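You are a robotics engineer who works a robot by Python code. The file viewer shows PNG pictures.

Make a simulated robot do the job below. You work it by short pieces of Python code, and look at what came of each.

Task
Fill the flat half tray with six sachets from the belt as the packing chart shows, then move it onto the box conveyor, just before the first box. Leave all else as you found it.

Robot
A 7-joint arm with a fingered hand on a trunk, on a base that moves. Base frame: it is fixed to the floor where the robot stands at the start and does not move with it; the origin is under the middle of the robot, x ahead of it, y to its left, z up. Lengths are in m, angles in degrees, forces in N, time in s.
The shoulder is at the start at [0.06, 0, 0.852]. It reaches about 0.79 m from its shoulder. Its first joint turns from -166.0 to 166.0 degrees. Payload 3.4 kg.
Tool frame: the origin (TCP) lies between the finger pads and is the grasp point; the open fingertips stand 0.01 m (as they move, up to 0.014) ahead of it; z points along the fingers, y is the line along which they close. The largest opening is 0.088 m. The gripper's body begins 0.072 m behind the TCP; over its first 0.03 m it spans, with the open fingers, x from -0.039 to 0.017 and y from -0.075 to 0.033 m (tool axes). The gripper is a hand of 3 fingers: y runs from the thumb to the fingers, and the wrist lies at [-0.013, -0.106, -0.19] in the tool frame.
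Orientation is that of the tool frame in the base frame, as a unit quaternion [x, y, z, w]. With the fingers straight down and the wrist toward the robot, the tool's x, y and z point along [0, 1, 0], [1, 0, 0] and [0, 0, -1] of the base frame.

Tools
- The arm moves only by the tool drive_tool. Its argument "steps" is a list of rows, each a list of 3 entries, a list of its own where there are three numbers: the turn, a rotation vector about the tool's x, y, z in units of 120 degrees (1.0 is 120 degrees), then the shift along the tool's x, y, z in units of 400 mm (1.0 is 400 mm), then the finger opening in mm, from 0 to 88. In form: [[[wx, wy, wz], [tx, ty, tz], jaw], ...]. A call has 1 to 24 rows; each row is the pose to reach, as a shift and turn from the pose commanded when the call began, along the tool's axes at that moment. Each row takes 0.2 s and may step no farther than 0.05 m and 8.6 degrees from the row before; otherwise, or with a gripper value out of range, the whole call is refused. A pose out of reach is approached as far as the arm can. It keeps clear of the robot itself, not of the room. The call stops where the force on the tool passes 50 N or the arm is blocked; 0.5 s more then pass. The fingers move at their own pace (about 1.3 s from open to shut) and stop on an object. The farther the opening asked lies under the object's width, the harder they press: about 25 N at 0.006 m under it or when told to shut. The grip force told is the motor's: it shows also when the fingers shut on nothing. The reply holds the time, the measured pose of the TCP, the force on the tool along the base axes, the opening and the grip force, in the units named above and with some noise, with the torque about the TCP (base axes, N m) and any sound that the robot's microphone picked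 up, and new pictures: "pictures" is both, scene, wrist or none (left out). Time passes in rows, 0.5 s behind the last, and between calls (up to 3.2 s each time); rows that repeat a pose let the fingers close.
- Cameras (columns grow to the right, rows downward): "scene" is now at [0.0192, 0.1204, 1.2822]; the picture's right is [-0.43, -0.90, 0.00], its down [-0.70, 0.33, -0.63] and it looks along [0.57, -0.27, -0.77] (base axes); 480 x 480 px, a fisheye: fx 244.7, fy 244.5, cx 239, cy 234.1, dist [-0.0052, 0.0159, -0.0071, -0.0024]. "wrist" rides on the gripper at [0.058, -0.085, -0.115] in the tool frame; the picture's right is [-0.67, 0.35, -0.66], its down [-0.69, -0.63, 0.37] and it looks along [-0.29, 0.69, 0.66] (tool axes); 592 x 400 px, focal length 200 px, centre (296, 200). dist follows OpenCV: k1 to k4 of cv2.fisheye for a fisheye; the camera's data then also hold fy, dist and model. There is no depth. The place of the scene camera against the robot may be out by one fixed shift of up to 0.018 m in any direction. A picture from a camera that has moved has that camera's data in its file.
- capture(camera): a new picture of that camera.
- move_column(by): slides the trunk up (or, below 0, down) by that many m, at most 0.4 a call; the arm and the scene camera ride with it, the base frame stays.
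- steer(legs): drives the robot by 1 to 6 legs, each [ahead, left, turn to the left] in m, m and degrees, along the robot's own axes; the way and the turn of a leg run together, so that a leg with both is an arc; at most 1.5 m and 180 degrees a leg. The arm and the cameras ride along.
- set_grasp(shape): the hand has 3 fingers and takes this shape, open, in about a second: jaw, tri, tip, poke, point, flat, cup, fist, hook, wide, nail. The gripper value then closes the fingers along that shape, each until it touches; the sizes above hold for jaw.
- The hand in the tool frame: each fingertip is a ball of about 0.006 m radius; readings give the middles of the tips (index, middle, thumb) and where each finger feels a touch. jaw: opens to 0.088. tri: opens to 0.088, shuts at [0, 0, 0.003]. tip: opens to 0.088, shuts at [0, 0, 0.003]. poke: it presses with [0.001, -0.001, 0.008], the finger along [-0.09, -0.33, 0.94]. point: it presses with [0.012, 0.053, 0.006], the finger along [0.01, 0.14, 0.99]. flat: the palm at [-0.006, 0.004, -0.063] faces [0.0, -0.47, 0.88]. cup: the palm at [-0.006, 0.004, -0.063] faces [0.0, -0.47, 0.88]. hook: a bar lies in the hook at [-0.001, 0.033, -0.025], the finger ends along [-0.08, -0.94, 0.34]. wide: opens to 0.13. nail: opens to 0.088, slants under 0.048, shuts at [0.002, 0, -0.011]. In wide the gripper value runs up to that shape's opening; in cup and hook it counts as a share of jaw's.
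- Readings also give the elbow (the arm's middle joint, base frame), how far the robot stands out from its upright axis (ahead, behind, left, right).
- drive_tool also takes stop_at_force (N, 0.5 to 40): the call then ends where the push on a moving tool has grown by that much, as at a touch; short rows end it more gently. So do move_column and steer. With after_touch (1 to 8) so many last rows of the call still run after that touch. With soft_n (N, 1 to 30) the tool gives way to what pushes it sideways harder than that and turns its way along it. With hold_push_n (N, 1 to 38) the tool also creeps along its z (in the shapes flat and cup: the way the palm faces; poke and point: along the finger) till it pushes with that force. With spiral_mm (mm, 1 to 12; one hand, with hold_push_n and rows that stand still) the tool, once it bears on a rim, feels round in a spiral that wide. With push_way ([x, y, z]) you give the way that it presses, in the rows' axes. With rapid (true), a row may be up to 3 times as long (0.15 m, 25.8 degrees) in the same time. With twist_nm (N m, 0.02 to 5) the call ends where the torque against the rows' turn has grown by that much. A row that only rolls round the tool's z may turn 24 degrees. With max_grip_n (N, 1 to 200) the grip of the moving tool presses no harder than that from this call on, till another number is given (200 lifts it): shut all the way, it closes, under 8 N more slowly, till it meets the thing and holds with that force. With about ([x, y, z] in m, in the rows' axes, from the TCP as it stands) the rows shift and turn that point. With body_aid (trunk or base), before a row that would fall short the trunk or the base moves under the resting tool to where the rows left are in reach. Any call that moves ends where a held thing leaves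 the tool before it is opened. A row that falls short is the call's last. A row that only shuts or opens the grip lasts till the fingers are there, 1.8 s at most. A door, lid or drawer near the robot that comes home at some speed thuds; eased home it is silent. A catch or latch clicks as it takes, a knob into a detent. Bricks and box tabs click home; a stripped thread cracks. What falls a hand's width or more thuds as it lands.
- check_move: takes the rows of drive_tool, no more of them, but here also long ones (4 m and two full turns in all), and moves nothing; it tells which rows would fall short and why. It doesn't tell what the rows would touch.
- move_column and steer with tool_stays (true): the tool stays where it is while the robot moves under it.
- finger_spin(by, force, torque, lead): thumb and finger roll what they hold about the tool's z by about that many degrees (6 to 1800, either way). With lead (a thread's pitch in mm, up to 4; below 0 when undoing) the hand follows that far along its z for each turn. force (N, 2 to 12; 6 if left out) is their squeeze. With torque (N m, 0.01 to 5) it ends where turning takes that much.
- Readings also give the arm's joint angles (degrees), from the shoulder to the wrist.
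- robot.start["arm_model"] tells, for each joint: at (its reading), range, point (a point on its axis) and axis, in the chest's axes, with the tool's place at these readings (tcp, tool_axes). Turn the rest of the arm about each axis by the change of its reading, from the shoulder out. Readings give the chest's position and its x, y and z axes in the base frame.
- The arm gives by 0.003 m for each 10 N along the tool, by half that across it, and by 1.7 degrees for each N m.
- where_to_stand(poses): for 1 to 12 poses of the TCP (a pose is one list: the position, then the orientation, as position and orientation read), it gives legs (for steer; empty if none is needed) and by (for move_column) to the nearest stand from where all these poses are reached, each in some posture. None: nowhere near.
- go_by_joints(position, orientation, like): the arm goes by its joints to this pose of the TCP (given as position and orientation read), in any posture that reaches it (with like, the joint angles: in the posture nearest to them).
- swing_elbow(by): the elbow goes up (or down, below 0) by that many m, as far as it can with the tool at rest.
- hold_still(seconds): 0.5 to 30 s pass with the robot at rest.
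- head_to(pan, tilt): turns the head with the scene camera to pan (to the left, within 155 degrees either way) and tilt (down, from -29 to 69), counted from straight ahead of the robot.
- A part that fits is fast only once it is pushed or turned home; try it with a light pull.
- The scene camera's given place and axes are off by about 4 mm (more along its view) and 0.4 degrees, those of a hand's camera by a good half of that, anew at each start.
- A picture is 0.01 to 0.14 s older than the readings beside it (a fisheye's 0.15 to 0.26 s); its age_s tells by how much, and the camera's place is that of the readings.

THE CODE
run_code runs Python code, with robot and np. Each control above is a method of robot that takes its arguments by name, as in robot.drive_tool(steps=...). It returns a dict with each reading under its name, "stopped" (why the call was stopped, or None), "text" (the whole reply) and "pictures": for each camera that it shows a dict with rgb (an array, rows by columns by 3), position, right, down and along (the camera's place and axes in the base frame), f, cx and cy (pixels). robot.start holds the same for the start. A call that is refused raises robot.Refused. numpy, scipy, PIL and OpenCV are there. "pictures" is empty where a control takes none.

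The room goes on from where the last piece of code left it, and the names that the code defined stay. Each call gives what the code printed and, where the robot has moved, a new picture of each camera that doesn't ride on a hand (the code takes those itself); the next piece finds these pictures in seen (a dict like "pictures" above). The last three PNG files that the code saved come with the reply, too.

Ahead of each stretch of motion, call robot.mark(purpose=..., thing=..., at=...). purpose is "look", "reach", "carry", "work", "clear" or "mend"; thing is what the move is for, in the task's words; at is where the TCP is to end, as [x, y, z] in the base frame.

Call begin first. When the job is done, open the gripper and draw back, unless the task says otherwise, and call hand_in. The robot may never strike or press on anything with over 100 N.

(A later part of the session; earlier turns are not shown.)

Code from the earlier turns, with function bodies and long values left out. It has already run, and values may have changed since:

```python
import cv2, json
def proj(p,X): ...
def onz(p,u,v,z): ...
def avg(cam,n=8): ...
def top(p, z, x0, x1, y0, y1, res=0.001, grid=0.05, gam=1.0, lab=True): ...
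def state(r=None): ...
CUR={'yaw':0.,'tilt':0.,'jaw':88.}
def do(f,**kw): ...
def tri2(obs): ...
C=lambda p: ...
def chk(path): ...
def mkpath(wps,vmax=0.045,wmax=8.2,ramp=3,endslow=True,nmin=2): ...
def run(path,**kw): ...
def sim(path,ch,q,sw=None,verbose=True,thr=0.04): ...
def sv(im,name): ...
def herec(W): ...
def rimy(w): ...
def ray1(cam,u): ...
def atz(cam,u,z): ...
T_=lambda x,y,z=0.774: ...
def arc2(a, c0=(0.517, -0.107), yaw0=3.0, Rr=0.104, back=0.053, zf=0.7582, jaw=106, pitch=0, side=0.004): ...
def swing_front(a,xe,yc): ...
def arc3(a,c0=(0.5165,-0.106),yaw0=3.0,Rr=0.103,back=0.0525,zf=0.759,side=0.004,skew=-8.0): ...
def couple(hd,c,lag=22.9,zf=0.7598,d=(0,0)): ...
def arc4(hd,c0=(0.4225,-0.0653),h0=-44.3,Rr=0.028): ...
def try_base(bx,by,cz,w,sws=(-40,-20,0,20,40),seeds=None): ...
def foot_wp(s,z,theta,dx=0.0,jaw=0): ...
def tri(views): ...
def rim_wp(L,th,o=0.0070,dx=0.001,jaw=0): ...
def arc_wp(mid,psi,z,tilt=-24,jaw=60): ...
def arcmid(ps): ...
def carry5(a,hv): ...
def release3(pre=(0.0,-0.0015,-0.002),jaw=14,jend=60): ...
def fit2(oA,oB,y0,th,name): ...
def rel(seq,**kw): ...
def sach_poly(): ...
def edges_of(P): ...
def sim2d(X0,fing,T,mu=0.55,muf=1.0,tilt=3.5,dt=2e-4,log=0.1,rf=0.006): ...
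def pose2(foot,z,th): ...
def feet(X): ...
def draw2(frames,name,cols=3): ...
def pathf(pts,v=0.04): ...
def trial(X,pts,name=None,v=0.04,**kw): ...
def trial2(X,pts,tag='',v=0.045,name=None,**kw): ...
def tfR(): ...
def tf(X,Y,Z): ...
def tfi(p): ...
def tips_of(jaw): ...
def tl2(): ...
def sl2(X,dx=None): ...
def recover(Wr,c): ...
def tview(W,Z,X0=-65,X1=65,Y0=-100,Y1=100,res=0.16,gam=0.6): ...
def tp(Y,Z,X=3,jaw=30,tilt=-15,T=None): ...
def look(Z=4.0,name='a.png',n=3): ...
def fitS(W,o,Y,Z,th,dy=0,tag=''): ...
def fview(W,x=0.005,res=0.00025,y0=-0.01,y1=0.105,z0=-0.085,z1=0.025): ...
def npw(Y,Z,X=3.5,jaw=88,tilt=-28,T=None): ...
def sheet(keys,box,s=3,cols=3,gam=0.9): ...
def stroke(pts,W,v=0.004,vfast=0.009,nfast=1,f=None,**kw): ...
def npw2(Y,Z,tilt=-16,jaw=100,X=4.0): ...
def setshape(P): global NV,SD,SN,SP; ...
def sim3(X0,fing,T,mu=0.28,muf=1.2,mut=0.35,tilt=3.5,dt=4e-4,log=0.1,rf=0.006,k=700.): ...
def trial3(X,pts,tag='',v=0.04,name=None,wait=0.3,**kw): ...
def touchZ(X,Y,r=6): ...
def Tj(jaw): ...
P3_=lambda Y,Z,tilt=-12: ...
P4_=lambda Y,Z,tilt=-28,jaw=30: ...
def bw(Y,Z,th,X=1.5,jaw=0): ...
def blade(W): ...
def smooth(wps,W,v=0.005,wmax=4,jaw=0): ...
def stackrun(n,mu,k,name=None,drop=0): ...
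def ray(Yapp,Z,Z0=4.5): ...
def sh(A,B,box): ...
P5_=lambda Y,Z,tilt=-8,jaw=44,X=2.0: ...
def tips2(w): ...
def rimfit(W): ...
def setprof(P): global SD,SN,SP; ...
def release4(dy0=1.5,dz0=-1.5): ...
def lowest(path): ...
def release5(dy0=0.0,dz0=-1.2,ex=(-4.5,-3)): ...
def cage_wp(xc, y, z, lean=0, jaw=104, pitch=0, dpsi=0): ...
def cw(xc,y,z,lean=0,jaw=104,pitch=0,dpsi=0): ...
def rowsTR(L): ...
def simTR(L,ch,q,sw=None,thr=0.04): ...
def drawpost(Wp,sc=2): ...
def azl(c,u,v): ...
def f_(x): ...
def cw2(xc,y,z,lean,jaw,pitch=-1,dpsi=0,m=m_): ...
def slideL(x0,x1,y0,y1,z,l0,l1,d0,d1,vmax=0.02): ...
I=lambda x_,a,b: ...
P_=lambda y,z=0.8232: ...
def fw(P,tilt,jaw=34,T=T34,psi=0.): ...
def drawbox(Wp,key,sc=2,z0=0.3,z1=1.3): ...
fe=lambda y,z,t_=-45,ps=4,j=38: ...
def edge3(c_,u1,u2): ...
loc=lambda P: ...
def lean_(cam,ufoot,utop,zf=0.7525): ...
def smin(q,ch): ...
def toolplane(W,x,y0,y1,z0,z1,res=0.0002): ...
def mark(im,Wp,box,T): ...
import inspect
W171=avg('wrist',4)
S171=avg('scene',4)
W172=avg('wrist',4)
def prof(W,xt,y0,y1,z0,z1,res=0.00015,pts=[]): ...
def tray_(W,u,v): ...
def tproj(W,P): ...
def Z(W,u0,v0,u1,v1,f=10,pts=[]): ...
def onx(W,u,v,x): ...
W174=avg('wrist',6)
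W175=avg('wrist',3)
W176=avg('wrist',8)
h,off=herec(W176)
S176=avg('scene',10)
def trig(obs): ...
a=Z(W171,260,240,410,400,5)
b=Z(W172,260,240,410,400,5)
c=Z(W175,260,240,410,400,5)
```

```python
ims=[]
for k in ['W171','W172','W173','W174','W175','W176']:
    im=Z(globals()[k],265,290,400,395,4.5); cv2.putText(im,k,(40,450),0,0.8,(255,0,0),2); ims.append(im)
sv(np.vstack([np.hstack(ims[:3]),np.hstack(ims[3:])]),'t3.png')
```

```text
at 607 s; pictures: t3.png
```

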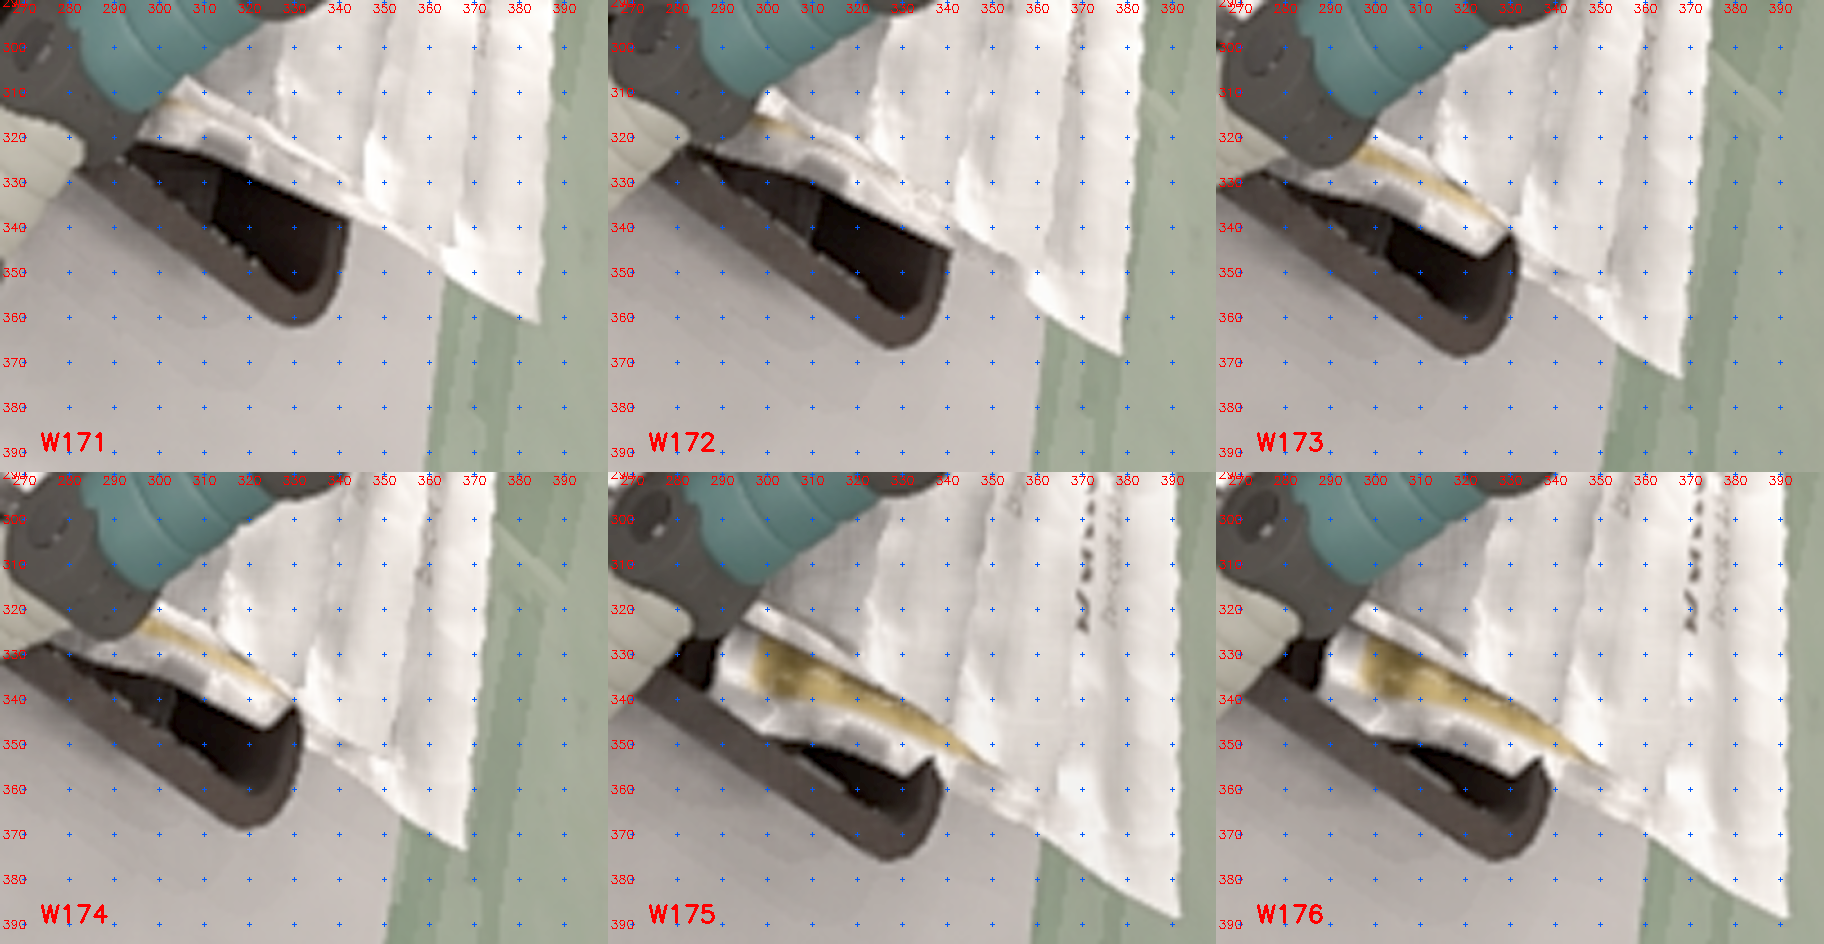

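```python
robot.mark(purpose='mend',thing='filled half tray',at=[0.544,-0.001,0.783])
p,R,ch,q=state()
dz=[0,0.0007,0.0015,0.0025,0.0037,0.005,0.0065,0.008,0.010,0.012]
path=[[p[0]-0.35*d,p[1],p[2]+d,0,0,124 if d<0.006 else 130,0] for d in dz]
rows=[[[0,0,0],[0,-0.35*d/0.4,-d/0.4],124 if d<0.006 else 130] for d in dz]
r=do(robot.drive_tool,steps=rows); CUR['jaw']=130
W177=avg('wrist',6)
sv(cv2.resize(W177['rgb'],None,fx=2,fy=2,interpolation=cv2.INTER_CUBIC),'w177.png')
sv(Z(W177,240,260,400,400,6),'t3.png')
```

```text
t 609.6 pos [0.5439, 0.0014, 0.7823] q [0.707, 0.707, 0.001, -0.004] F [-1.3, -0.1, -0.9] w 0.1297 gf 0.1 stopped None
   joints [19.3, 21.5, 5.8, 110.2, 29.4, 14.4, -40.9] elbow [0.1896, 0.0417, 1.15] chest [0.0088, 0.0812, 0.9211] base [0.0087, 0.0798, 0.1]
   >> joints allow a turn about the tool's z of: [150.0, -120.0]
at 610 s; pictures: scene, w177.png, t3.png
```

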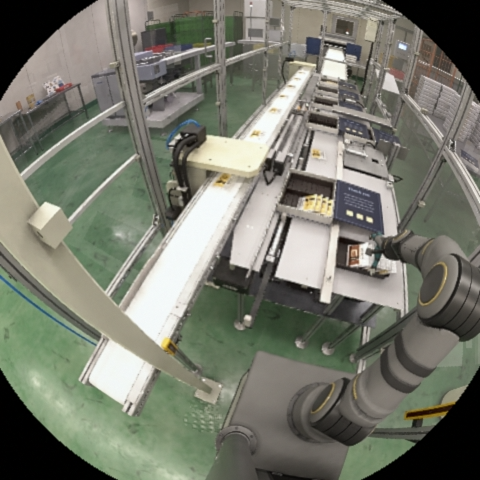

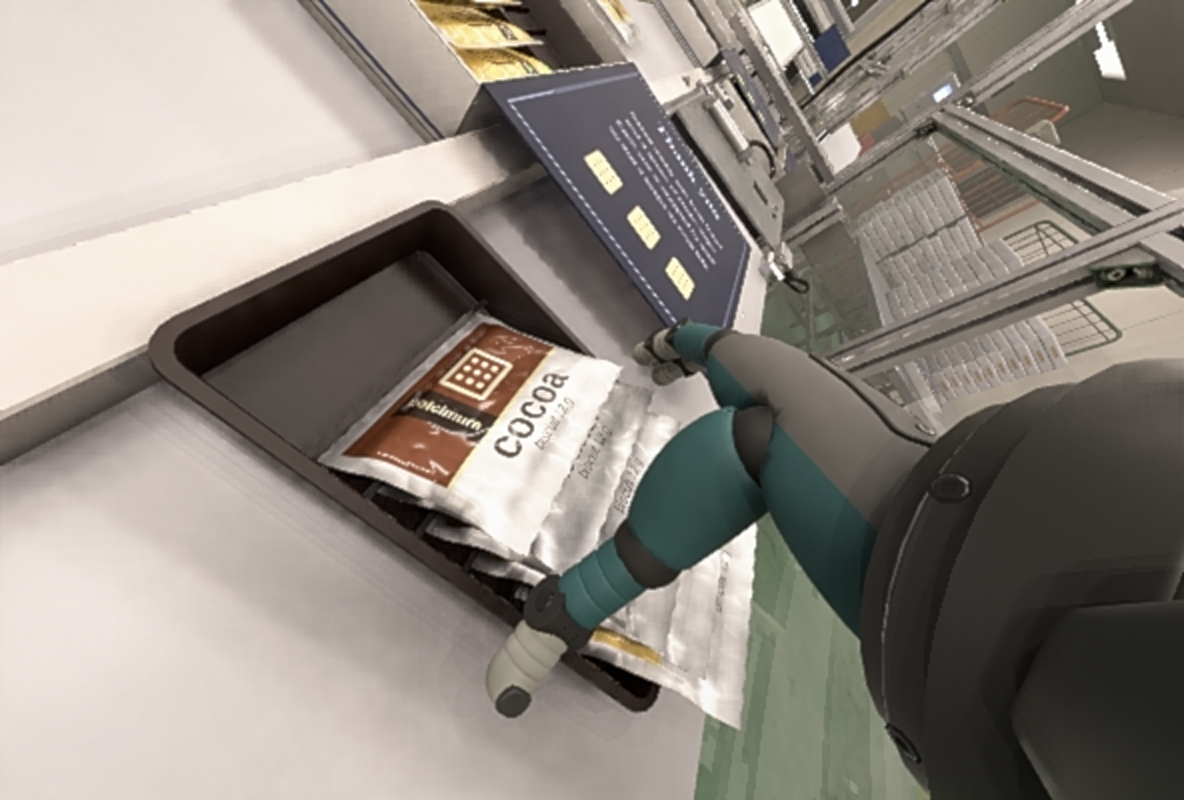

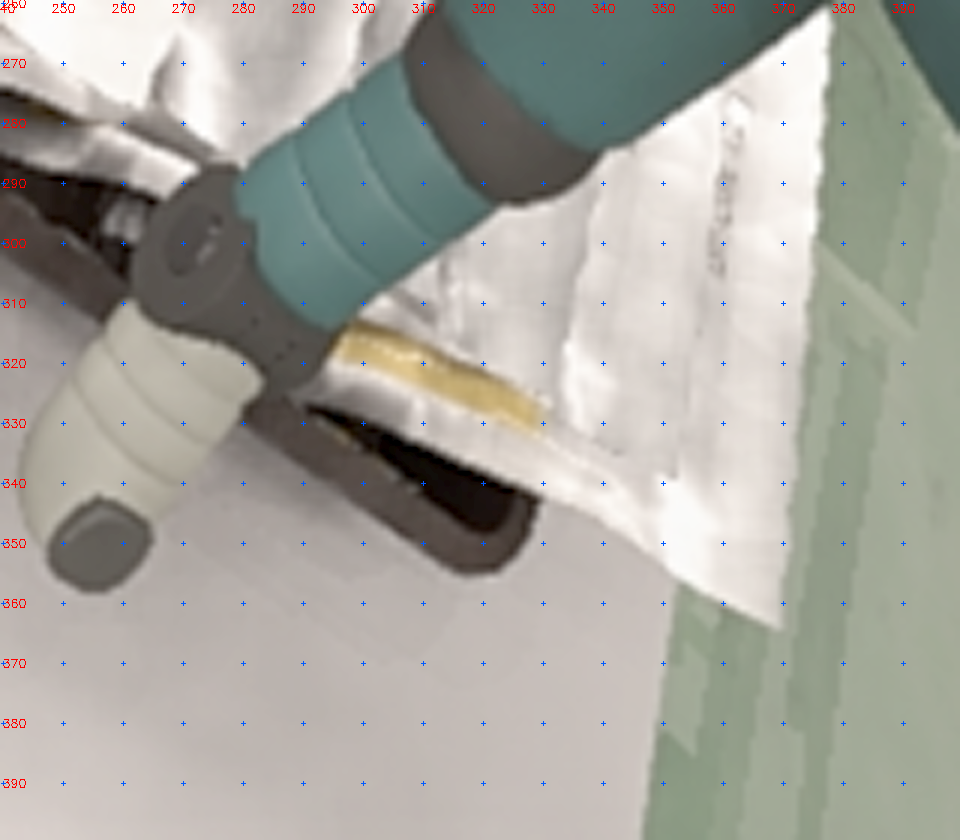

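```python
h,off=herec(W177); print(h,off)
for z in (0.795,0.7975,0.80,0.8025,0.805):
    print(z,'now',onz(C(W177),370,364.5,z).round(4),'| 171',onz(C(W171),384.5,361,z).round(4),'| 172',onz(C(W172),379,368.5,z).round(4))
a=top(C(W171),0.80,0.46,0.63,-0.12,0.13,0.00025,0.01,1.3)
b=top(C(W177),0.80,0.46,0.63,-0.12,0.13,0.00025,0.01,1.3)
sv(np.vstack([a,b]),'t1.png')
a=top(C(W171),0.778,0.46,0.63,-0.12,0.13,0.00025,0.01,0.7)
b=top(C(W177),0.778,0.46,0.63,-0.12,0.13,0.00025,0.01,0.7)
sv(np.vstack([a,b]),'t2.png')
```

```text
[  0.5439   0.0014   0.7823   0.       0.     130.       0.    ] [0.0003 0.0027 0.0011]
0.795 now [ 0.4987 -0.0959  0.795 ] | 171 [ 0.51   -0.0934  0.795 ] | 172 [ 0.5042 -0.0879  0.795 ]
0.7975 now [ 0.4977 -0.0922  0.7975] | 171 [ 0.5087 -0.0892  0.7975] | 172 [ 0.5031 -0.0839  0.7975]
0.8 now [ 0.4966 -0.0885  0.8   ] | 171 [ 0.5074 -0.085   0.8   ] | 172 [ 0.5019 -0.0798  0.8   ]
0.8025 now [ 0.4956 -0.0848  0.8025] | 171 [ 0.5061 -0.0808  0.8025] | 172 [ 0.5008 -0.0758  0.8025]
0.805 now [ 0.4946 -0.0811  0.805 ] | 171 [ 0.5048 -0.0766  0.805 ] | 172 [ 0.4997 -0.0717  0.805 ]
at 610 s; pictures: t1.png, t2.png
```

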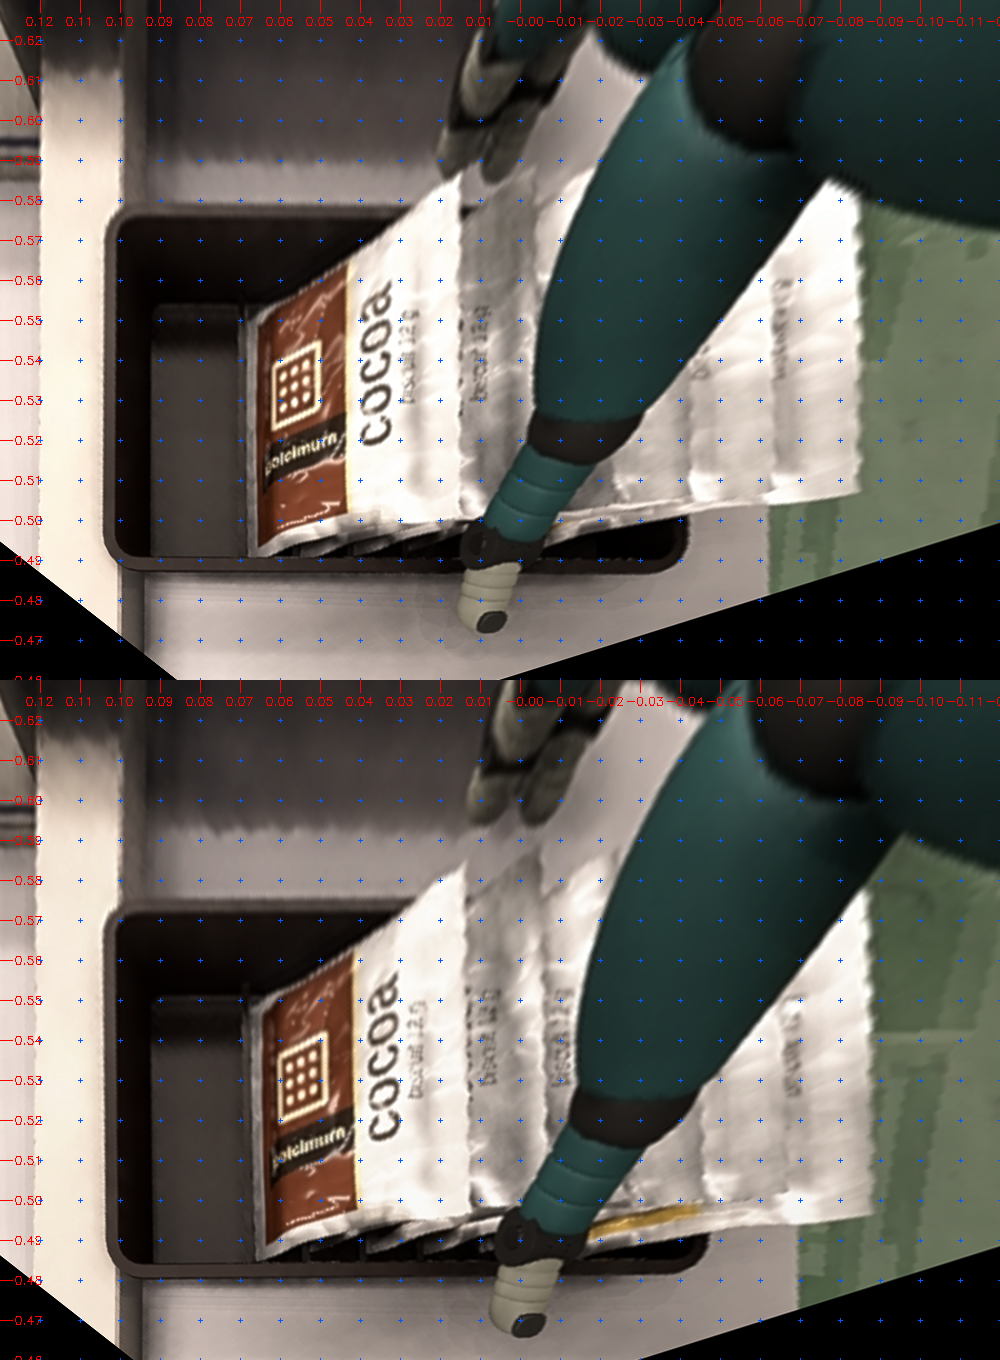

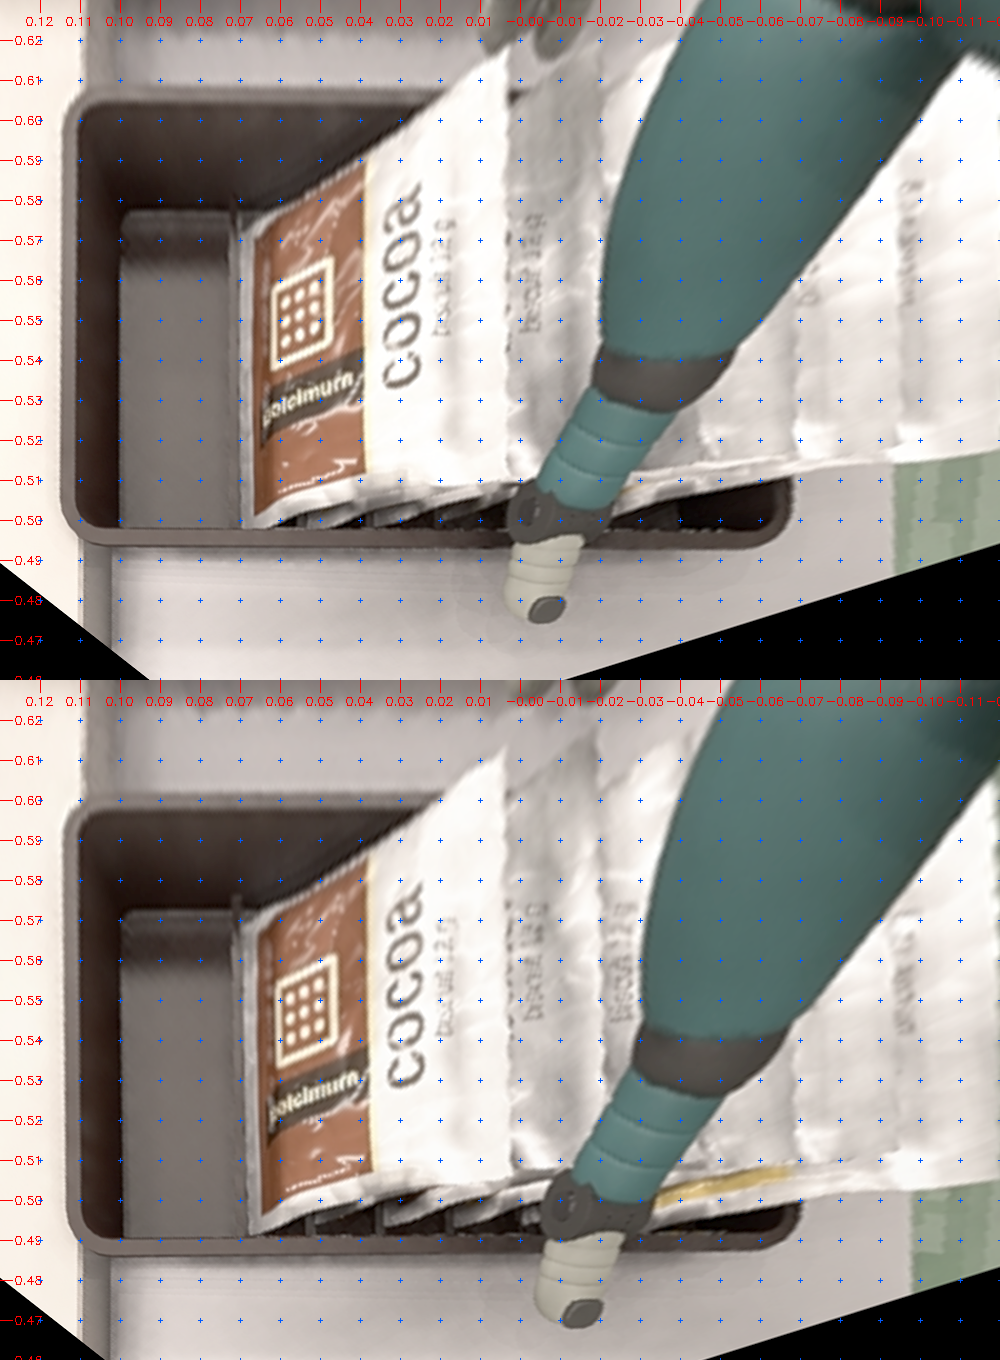

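```python
p,R,ch,q=state()
wA=[p[0],p[1],p[2],0,0,130,0]
wps=[wA,[0.544,0.004,0.812,2,0,130,0],[0.544,0.035,0.838,25,0,100,0],[0.544,0.085,0.832,68,0,45,0],[0.544,0.107,0.805,90,0,22,0]]
pathA=mkpath(wps,vmax=0.03,wmax=8.2)
print(len(pathA)); q1=sim(pathA,ch,q); chk(pathA)
seq=[[0.544,0.107,0.805,90,0,22,0],[0.544,0.107,0.783,90,0,22,0],[0.544,0.06,0.783,90,0,22,0],[0.544,0.07,0.765,90,0,22,0],[0.544,0.07,0.77,90,20,0,0],[0.544,0.07,0.81,90,20,0,0],[0.56,0.33,0.81,90,20,0,0],[0.56,0.33,0.765,90,20,0,0],[0.56,0.33,0.765,90,0,0,0],[0.56,0.33,0.85,90,0,20,0]]
qq=q1
for a,b in zip(seq[:-1],seq[1:]):
    print(b); qq=sim(mkpath([a,b],vmax=0.02,wmax=5),ch,qq)
print([ (j['range']) for j in robot.start['arm_model']['joints']] if 'joints' in robot.start['arm_model'] else robot.start['arm_model'])
```

```text
14
 rows 14 bad 0 qend [  24.   43.   23.   74.   23.   71. -105.] qmin [  17.   17.    4.   74.   23.   14. -105.] qmax [ 28.  43.  23. 110.  35.  71. -39.] maxstep [ 4.  4.  4.  4.  3.  6. 10.] elbow [0.26 0.01 1.09]
  near: {'table': (0.032, 'thumb'), 'rail': (0.02, 'tip'), 'box': (0.03, 'tip'), 'tray': (0.006, 'tip'), 'stack': (0.005, 'thumb')}
check: every row is in reach
fingertips at the last pose, as now bent (base frame): [[0.54, 0.176, 0.816], [0.555, 0.177, 0.815], [0.544, 0.035, 0.817]]
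[0.544, 0.107, 0.783, 90, 0, 22, 0]
 rows 3 bad 0 qend [  24.   45.   23.   75.   22.   69. -106.] qmin [  24.   43.   23.   74.   22.   69. -106.] qmax [  24.   45.   23.   75.   23.   71. -105.] maxstep [0. 1. 0. 1. 0. 1. 1.] elbow [0.26 0.01 1.08]
  near: {'table': (0.023, 'tip'), 'rail': (-0.001, 'tip'), 'tray': (-0.004, 'thumb'), 'stack': (0.008, 'thumb')}
[0.544, 0.06, 0.783, 90, 0, 22, 0]
 rows 5 bad 0 qend [  28.   47.   21.   71.   22.   73. -110.] qmin [  24.   45.   21.   71.   22.   69. -110.] qmax [  28.   47.   23.   75.   22.   73. -106.] maxstep [1. 1. 0. 1. 0. 2. 1.] elbow [ 0.26 -0.01  1.07]
  near: {'table': (0.023, 'tip'), 'rail': (-0.002, 'tip'), 'tray': (-0.005, 'tip'), 'stack': (-0.006, 'thumb')}
[0.544, 0.07, 0.765, 90, 0, 22, 0]
 rows 3 bad 0 qend [  27.   48.   21.   72.   22.   70. -110.] qmin [  27.   47.   21.   71.   22.   70. -110.] qmax [  28.   48.   21.   72.   22.   73. -110.] maxstep [0. 1. 0. 1. 0. 1. 0.] elbow [ 0.27 -0.01  1.07]
  near: {'table': (0.005, 'tip'), 'rail': (0.012, 'pip'), 'tray': (-0.006, 'tip'), 'stack': (-0.006, 'thumb')}
[0.544, 0.07, 0.77, 90, 20, 0, 0]
 rows 6 bad 0 qend [ 15.  42.  14.  76.   8.  65. -98.] qmin [  15.   42.   14.   72.    8.   65. -110.] qmax [ 27.  48.  21.  76.  22.  70. -98.] maxstep [3. 2. 2. 1. 3. 2. 3.] elbow [0.26 0.04 1.09]
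  near: {'table': (0.005, 'tip'), 'rail': (0.002, 'pip'), 'tray': (-0.006, 'tip'), 'stack': (-0.006, 'thumb')}
[0.544, 0.07, 0.81, 90, 20, 0, 0]
 rows 5 bad 0 qend [ 15.  39.  14.  73.   9.  70. -96.] qmin [ 15.  39.  14.  73.   8.  65. -98.] qmax [ 15.  42.  14.  76.   9.  70. -96.] maxstep [0. 1. 0. 1. 0. 2. 0.] elbow [0.25 0.04 1.1 ]
  near: {'table': (0.011, 'tip'), 'rail': (0.006, 'pip'), 'tray': (-0.006, 'tip'), 'stack': (-0.006, 'thumb')}
[0.56, 0.33, 0.81, 90, 20, 0, 0]
 rows 16 bad 0 qend [-17.  57.  15.  43.   3.  74. -66.] qmin [-17.  39.  14.  43.   3.  68. -96.] qmax [ 15.  57.  16.  73.   9.  74. -66.] maxstep [3. 3. 0. 5. 1. 1. 2.] elbow [0.29 0.16 1.04]
  near: {'rail': (0.022, 'tip'), 'sideguide': (0.028, 'tip'), 'tray': (0.019, 'tip'), 'stack': (0.003, 'thumb')}
[0.56, 0.33, 0.765, 90, 20, 0, 0]
 rows 5 bad 0 qend [-17.  59.  15.  48.   3.  68. -67.] qmin [-17.  57.  15.  43.   3.  68. -67.] qmax [-17.  59.  15.  48.   3.  74. -66.] maxstep [0. 1. 0. 2. 0. 2. 0.] elbow [0.3  0.16 1.03]
  near: {'table': (0.001, 'tip'), 'sideguide': (-0.001, 'tip')}
[0.56, 0.33, 0.765, 90, 0, 0, 0]
 rows 7 bad 0 qend [ -1.  55.  27.  62.  17.  56. -83.] qmin [-17.  55.  15.  48.   3.  56. -83.] qmax [ -1.  59.  27.  62.  17.  68. -67.] maxstep [3. 1. 2. 3. 3. 3. 3.] elbow [0.3  0.1  1.05]
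  near: {'table': (0.001, 'tip'), 'sideguide': (-0.003, 'tip')}
[0.56, 0.33, 0.85, 90, 0, 20, 0]
 rows 7 bad 0 qend [ -2.  49.  27.  56.  16.  66. -77.] qmin [ -2.  49.  27.  56.  16.  56. -83.] qmax [ -1.  55.  27.  62.  17.  66. -77.] maxstep [0. 1. 0. 2. 0. 2. 1.] elbow [0.29 0.1  1.07]
  near: {'table': (0.011, 'thumb'), 'sideguide': (-0.003, 'tip')}
{'at': [41.89, -7.2, -4.43, 94.43, 27.46, 67.86, -51.24], 'range': [[-164.0, 164.0], [-84.0, 118.0], [-147.0, 147.0], [2.0, 147.0], [-164.0, 164.0], [-115.0, 115.0], [-172.0, 172.0]], 'point': [[0.0604, -0.0002, -0.1532], [0.0605, -0.0002, 0.0003], [0.0533, 0.0063, 0.0778], [0.0598, -0.0031, 0.2629], [0.1271, -0.0739, 0.3019], [0.2728, -0.2265, 0.3119], [0.3149, -0.2265, 0.256]], 'axis': [[-0.0006, 0.0003, -1.0], [0.6677, 0.7445, -0.0002], [-0.0928, 0.0835, 0.9922], [0.7228, 0.691, 0.0094], [0.69, -0.7223, 0.0475], [0.623, 0.626, 0.469], [0.6013, 0.0002, -0.799]], 'slides': [False, False, False, False, False, False, False], 'tcp': [0.3786, -0.2138, 0.122], 'tool_axes': [[0.0, 1.0, 0.0002], [1.0, 0.0, -0.0006], [-0.0006, 0.0002, -1.0]]}
at 610 s; pictures: scene
```

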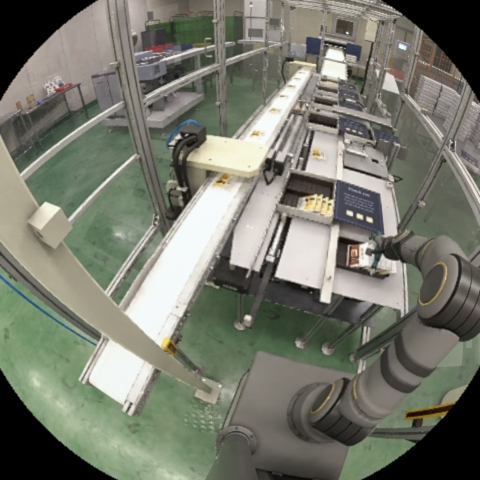

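```python
robot.mark(purpose='reach',thing='filled half tray (its empty end wall)',at=[0.544,0.107,0.783])
r=run(pathA)
print(r['fingertips'],r['gripper_width'])
W178=avg('wrist',6)
sv(cv2.resize(W178['rgb'],None,fx=2,fy=2,interpolation=cv2.INTER_CUBIC),'w178.png')
h,off=herec(W178); print(h,off)
sv(top(C(W178),0.778,0.46,0.66,-0.09,0.20,0.00025,0.01,0.7),'t1.png')
```

```text
t 613.1 pos [0.5449, 0.1073, 0.8033] q [0.0, 1.0, -0.001, -0.001] F [0.4, 0.1, 0.5] w 0.0216 gf 0.1 stopped None
   joints [24.7, 44.3, 24.5, 72.8, 21.0, 71.2, -103.8] elbow [0.2567, 0.0048, 1.0863] chest [0.009, 0.0812, 0.9211] base [0.0087, 0.0798, 0.1]
   >> joints allow a turn about the tool's z of: [80.0, -50.0]
[[0.005, 0.0144, 0.0032], [-0.009, 0.0168, 0.0031], [0.0005, -0.016, 0.0017]] 0.0216
[ 0.5449  0.1073  0.8033 90.      0.     22.      0.    ] [-0.0029  0.0008 -0.0003]
at 613 s; pictures: scene, w178.png, t1.png
```

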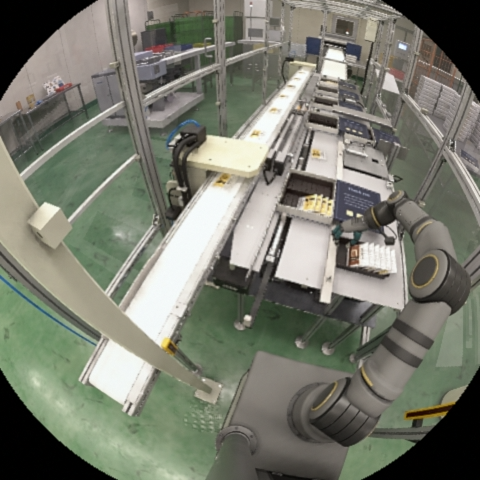

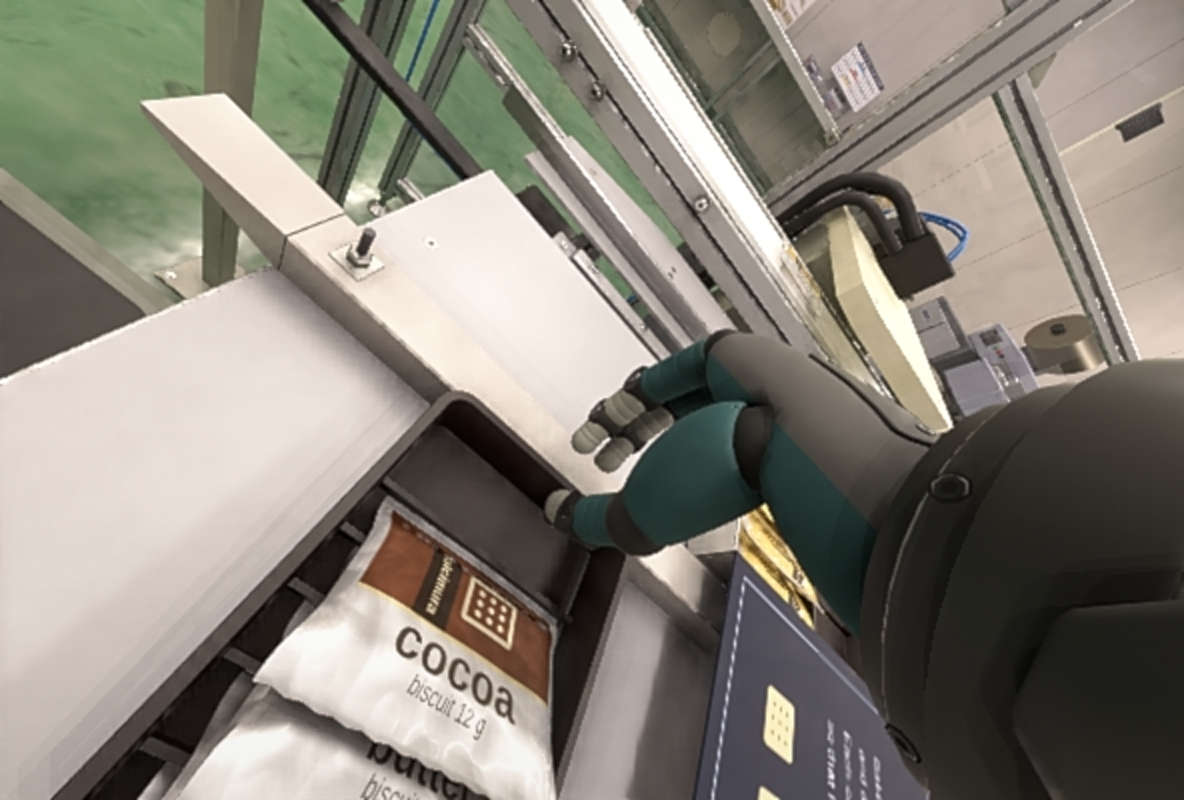

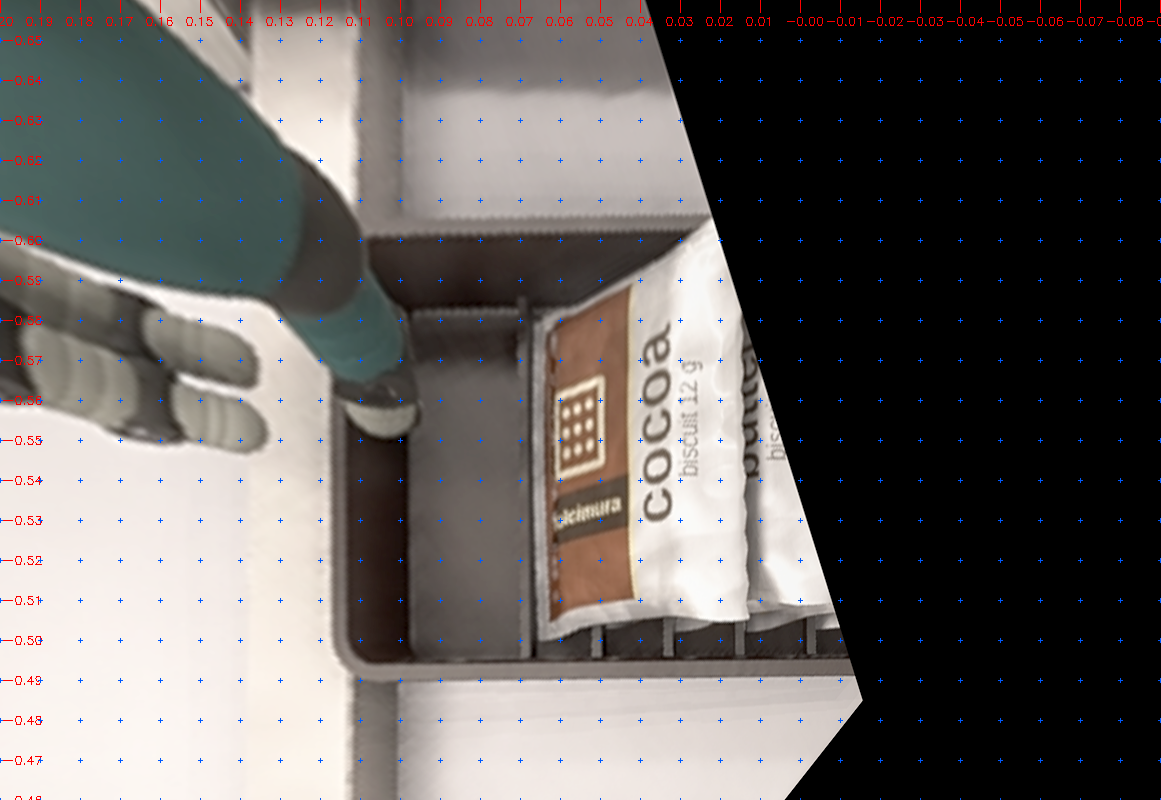

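```python
path=mkpath([[0.5449,0.1073,0.8033,90,0,22,0],[0.544,0.1115,0.793,90,0,22,0],[0.5435,0.1125,0.7842,90,0,22,0]],vmax=0.005,ramp=2)
print(len(path))
r=run(path,stop_at_force=3)
print(r['fingertips'],r.get('touch'))
W179=avg('wrist',6)
sv(Z(W179,200,170,360,320,6),'w179.png')
h,off=herec(W179); print(h,off)
sv(top(C(W179),0.778,0.47,0.63,0.0,0.16,0.0002,0.01,0.7),'t1.png')
```

```text
6
t 615.1 pos [0.5433, 0.1108, 0.7839] q [0.001, 1.0, 0.0, 0.002] F [0.5, 0.6, 0.1] w 0.0226 gf 0.0 stopped None
   joints [24.8, 45.1, 24.7, 75.4, 21.2, 67.8, -105.4] elbow [0.2617, 0.0036, 1.0819] chest [0.009, 0.0812, 0.9211] base [0.0087, 0.0798, 0.1]
   >> joints allow a turn about the tool's z of: [230.0, -60.0]
[[0.0054, 0.0167, 0.0027], [-0.009, 0.0168, 0.0031], [-0.0005, -0.0183, 0.0025]] None
[ 0.5433  0.1108  0.7839 90.      0.     22.      0.    ] [-0.0022  0.0014 -0.0002]
at 615 s; pictures: scene, w179.png, t1.png
```

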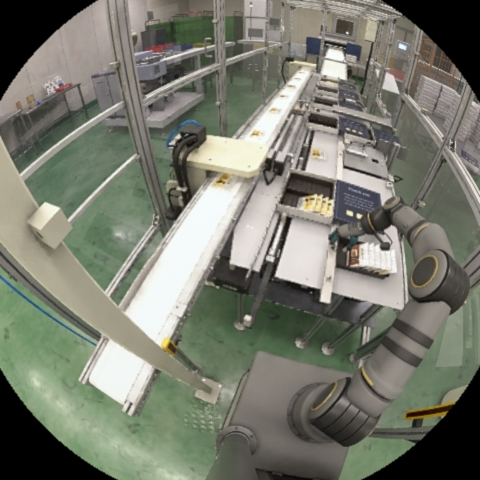

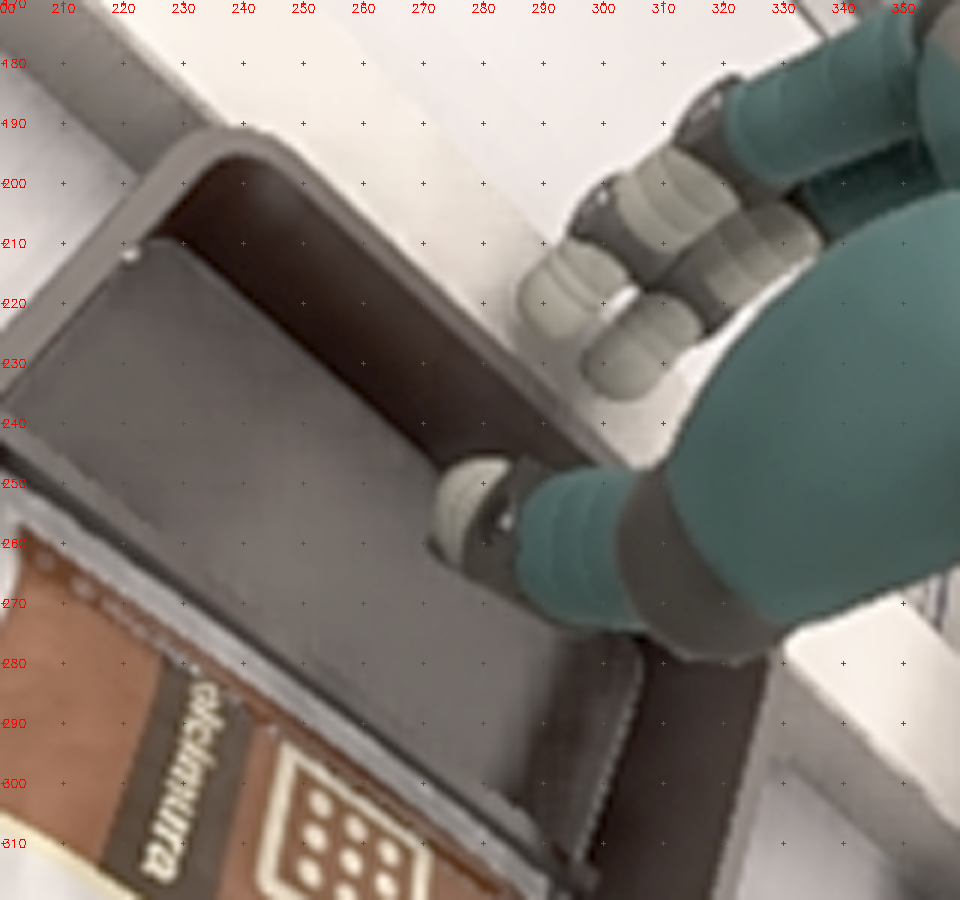

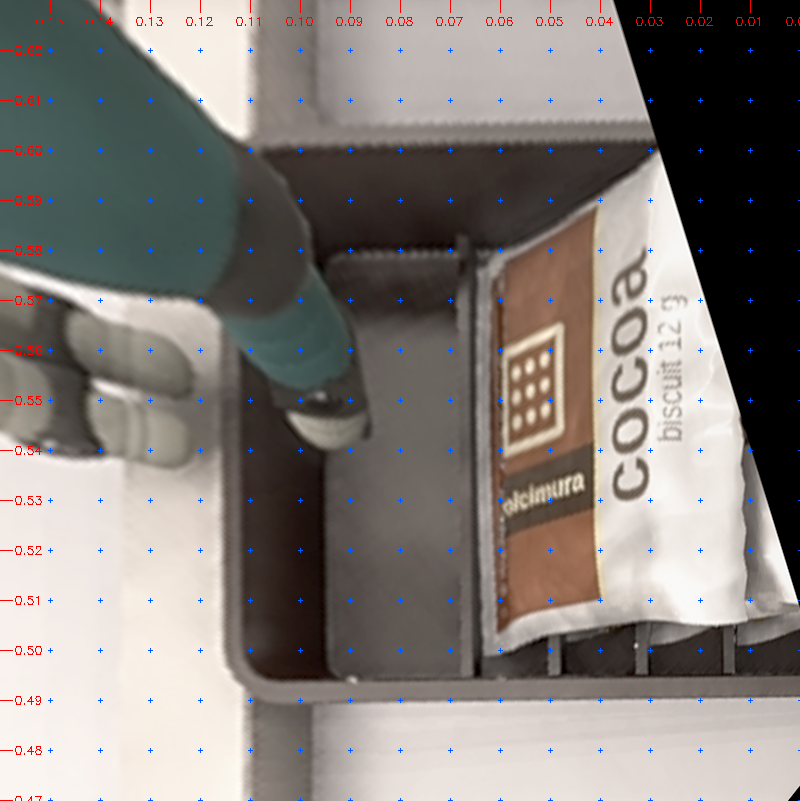

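```python
robot.mark(purpose='work',thing='filled half tray (push it off the rail)',at=[0.5433,0.065,0.7805])
ys=[0.1075,0.105,0.103,0.100,0.0965,0.0925,0.088,0.0835,0.079,0.0745,0.0705,0.0675,0.0657,0.065]
path=[[0.5433,y,np.interp(y,[0.085,0.096,0.111],[0.7805,0.7836,0.7839]),90,0,22,0] for y in ys]
r=run(path,stop_at_force=4)
print(r['fingertips'],r.get('touch'))
W180=avg('wrist',6)
sv(cv2.resize(W180['rgb'],None,fx=2,fy=2,interpolation=cv2.INTER_CUBIC),'w180.png')
h,off=herec(W180); print(h,off)
sv(top(C(W180),0.778,0.47,0.63,-0.04,0.16,0.0002,0.01,0.7),'t1.png')
S180=avg('scene',6)
sv(cv2.resize(S180['rgb'][215:295,320:420],None,fx=10,fy=10,interpolation=cv2.INTER_CUBIC),'s180.png')
```

```text
t 618.2 pos [0.5441, 0.0647, 0.7818] q [0.001, 1.0, -0.001, -0.002] F [-0.7, -0.1, 0.7] w 0.0226 gf 0.0 stopped None
   joints [28.2, 47.6, 23.3, 71.3, 20.0, 72.4, -108.4] elbow [0.2616, -0.0091, 1.075] chest [0.009, 0.0811, 0.9211] base [0.0087, 0.0798, 0.1]
   >> joints allow a turn about the tool's z of: [240.0, -50.0]
[[0.0054, 0.0167, 0.0027], [-0.009, 0.0168, 0.0031], [-0.0005, -0.0183, 0.0025]] None
[ 0.5441  0.0647  0.7818 90.      0.     22.      0.    ] [-0.0006  0.0005 -0.0003]
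at 620 s; pictures: scene, w180.png, t1.png, s180.png
```

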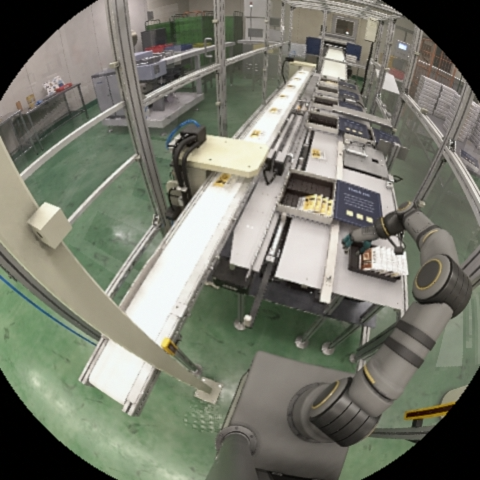

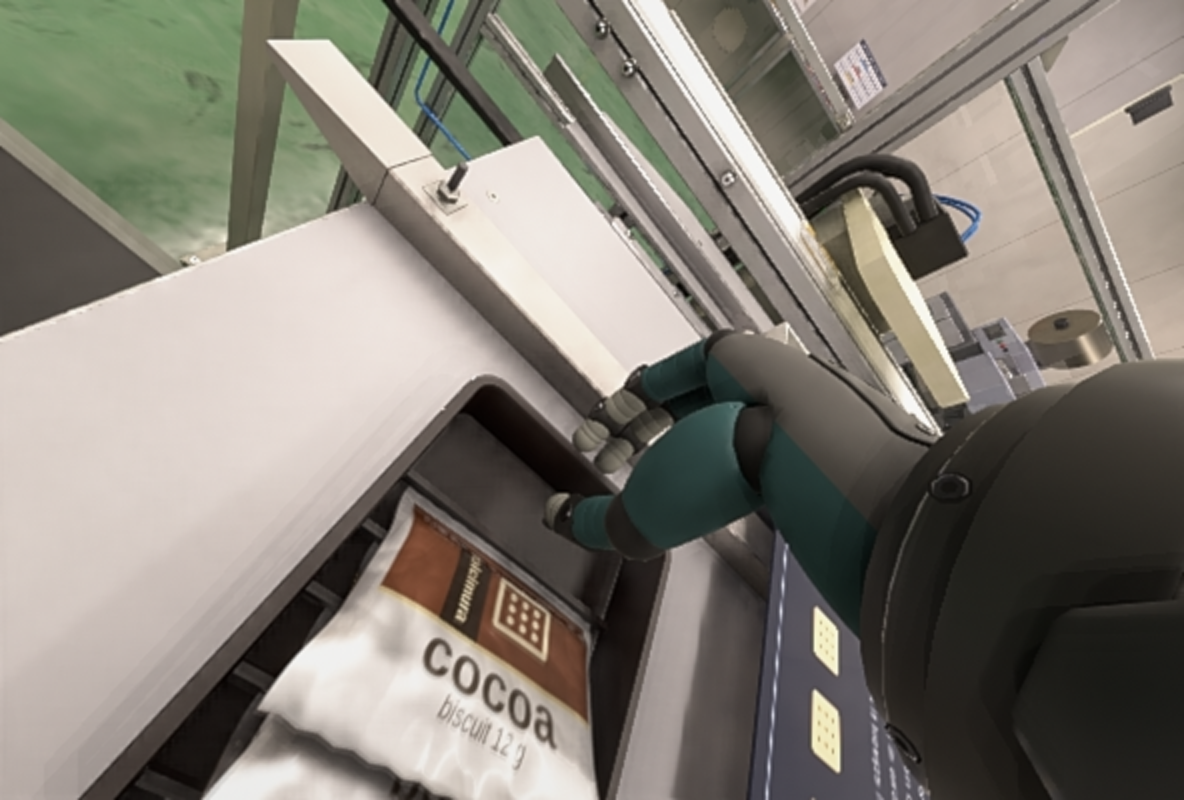

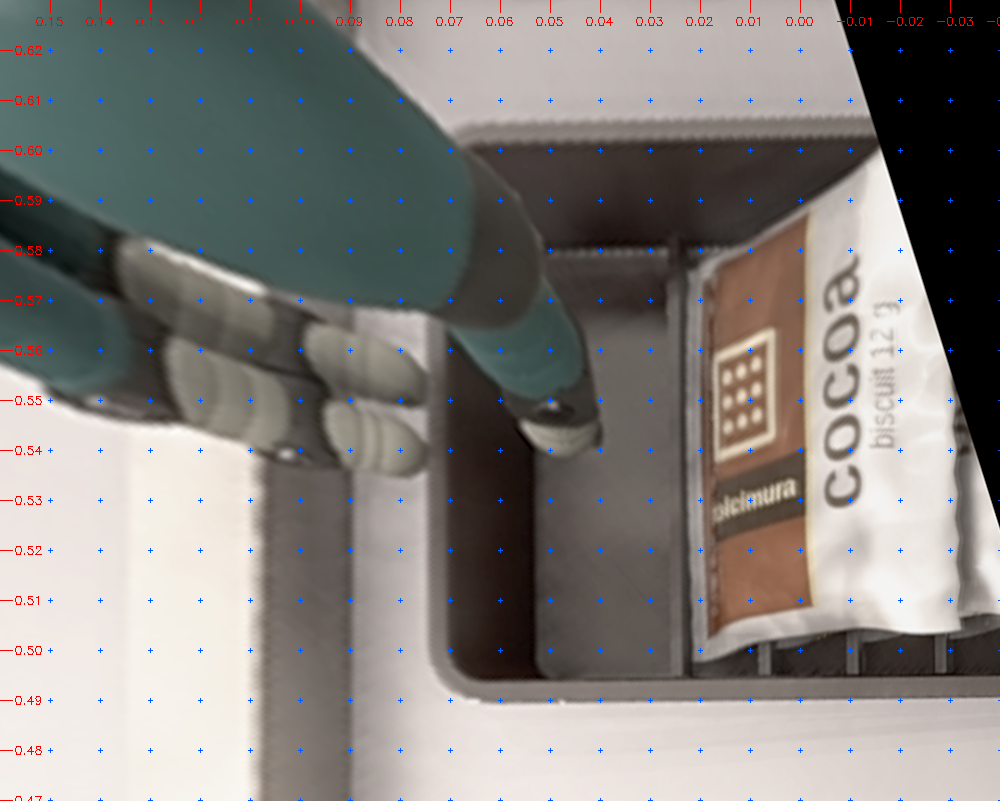

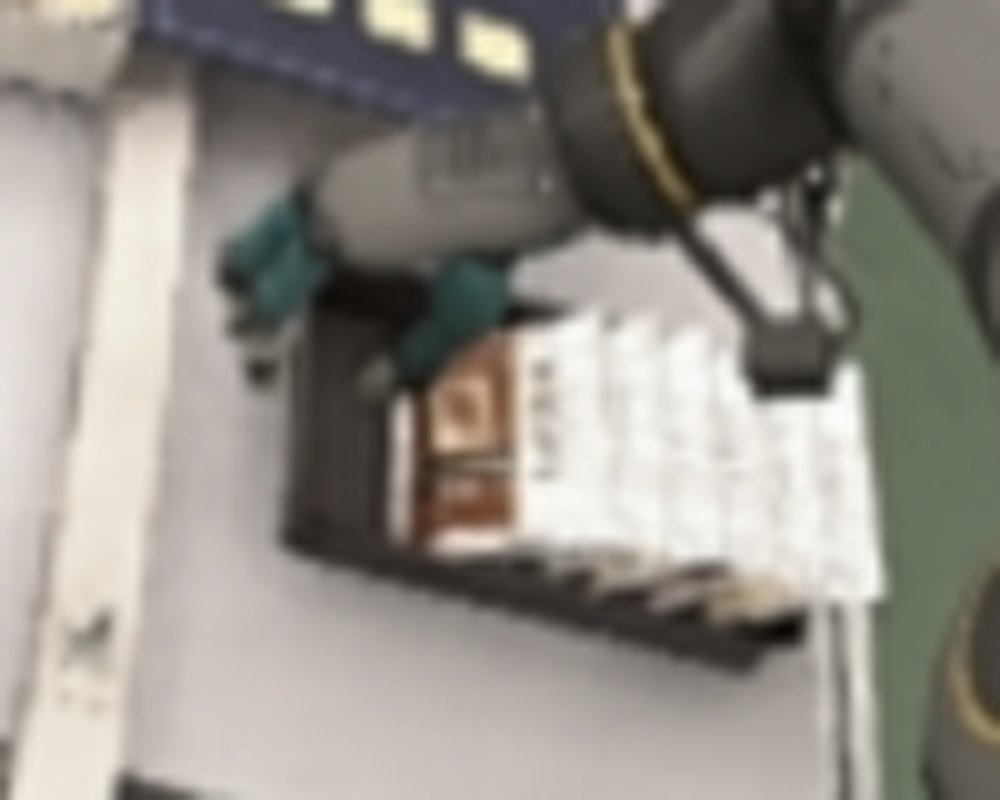

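```python
robot.mark(purpose='reach',thing='filled half tray (its empty end wall)',at=[0.546,0.0717,0.7655])
path=mkpath([[0.5441,0.0647,0.7818,90,0,22,0],[0.5452,0.0705,0.779,90,0,18,0],[0.546,0.0717,0.772,90,0,18,0],[0.546,0.0717,0.7652,90,0,18,0]],vmax=0.0045,ramp=2)
path[:,5]=18
print(len(path))
r=run(path,stop_at_force=3)
print(r['fingertips'],r.get('touch'))
W181=avg('wrist',6)
sv(Z(W181,200,170,360,320,6),'w181.png')
h,off=herec(W181); print(h,off)
sv(top(C(W181),0.778,0.47,0.63,-0.04,0.16,0.0002,0.01,0.7),'t1.png')
```

```text
6
t 622.1 pos [0.5455, 0.0722, 0.7648] q [0.003, 1.0, 0.003, 0.0] F [-0.2, 0.1, -0.2] w 0.0201 gf 0.0 stopped None
   joints [27.9, 49.2, 23.6, 72.2, 20.3, 69.9, -109.4] elbow [0.2679, -0.0089, 1.0685] chest [0.009, 0.0811, 0.9211] base [0.0087, 0.0798, 0.1]
   >> joints allow a turn about the tool's z of: [240.0, -50.0]
[[0.0052, 0.0134, 0.003], [-0.0087, 0.0147, 0.003], [0.0, -0.016, 0.0021]] None
[ 0.5455  0.0722  0.7648 90.      0.     18.      0.    ] [-0.0002  0.0009 -0.0007]
at 622 s; pictures: scene, w181.png, t1.png
```

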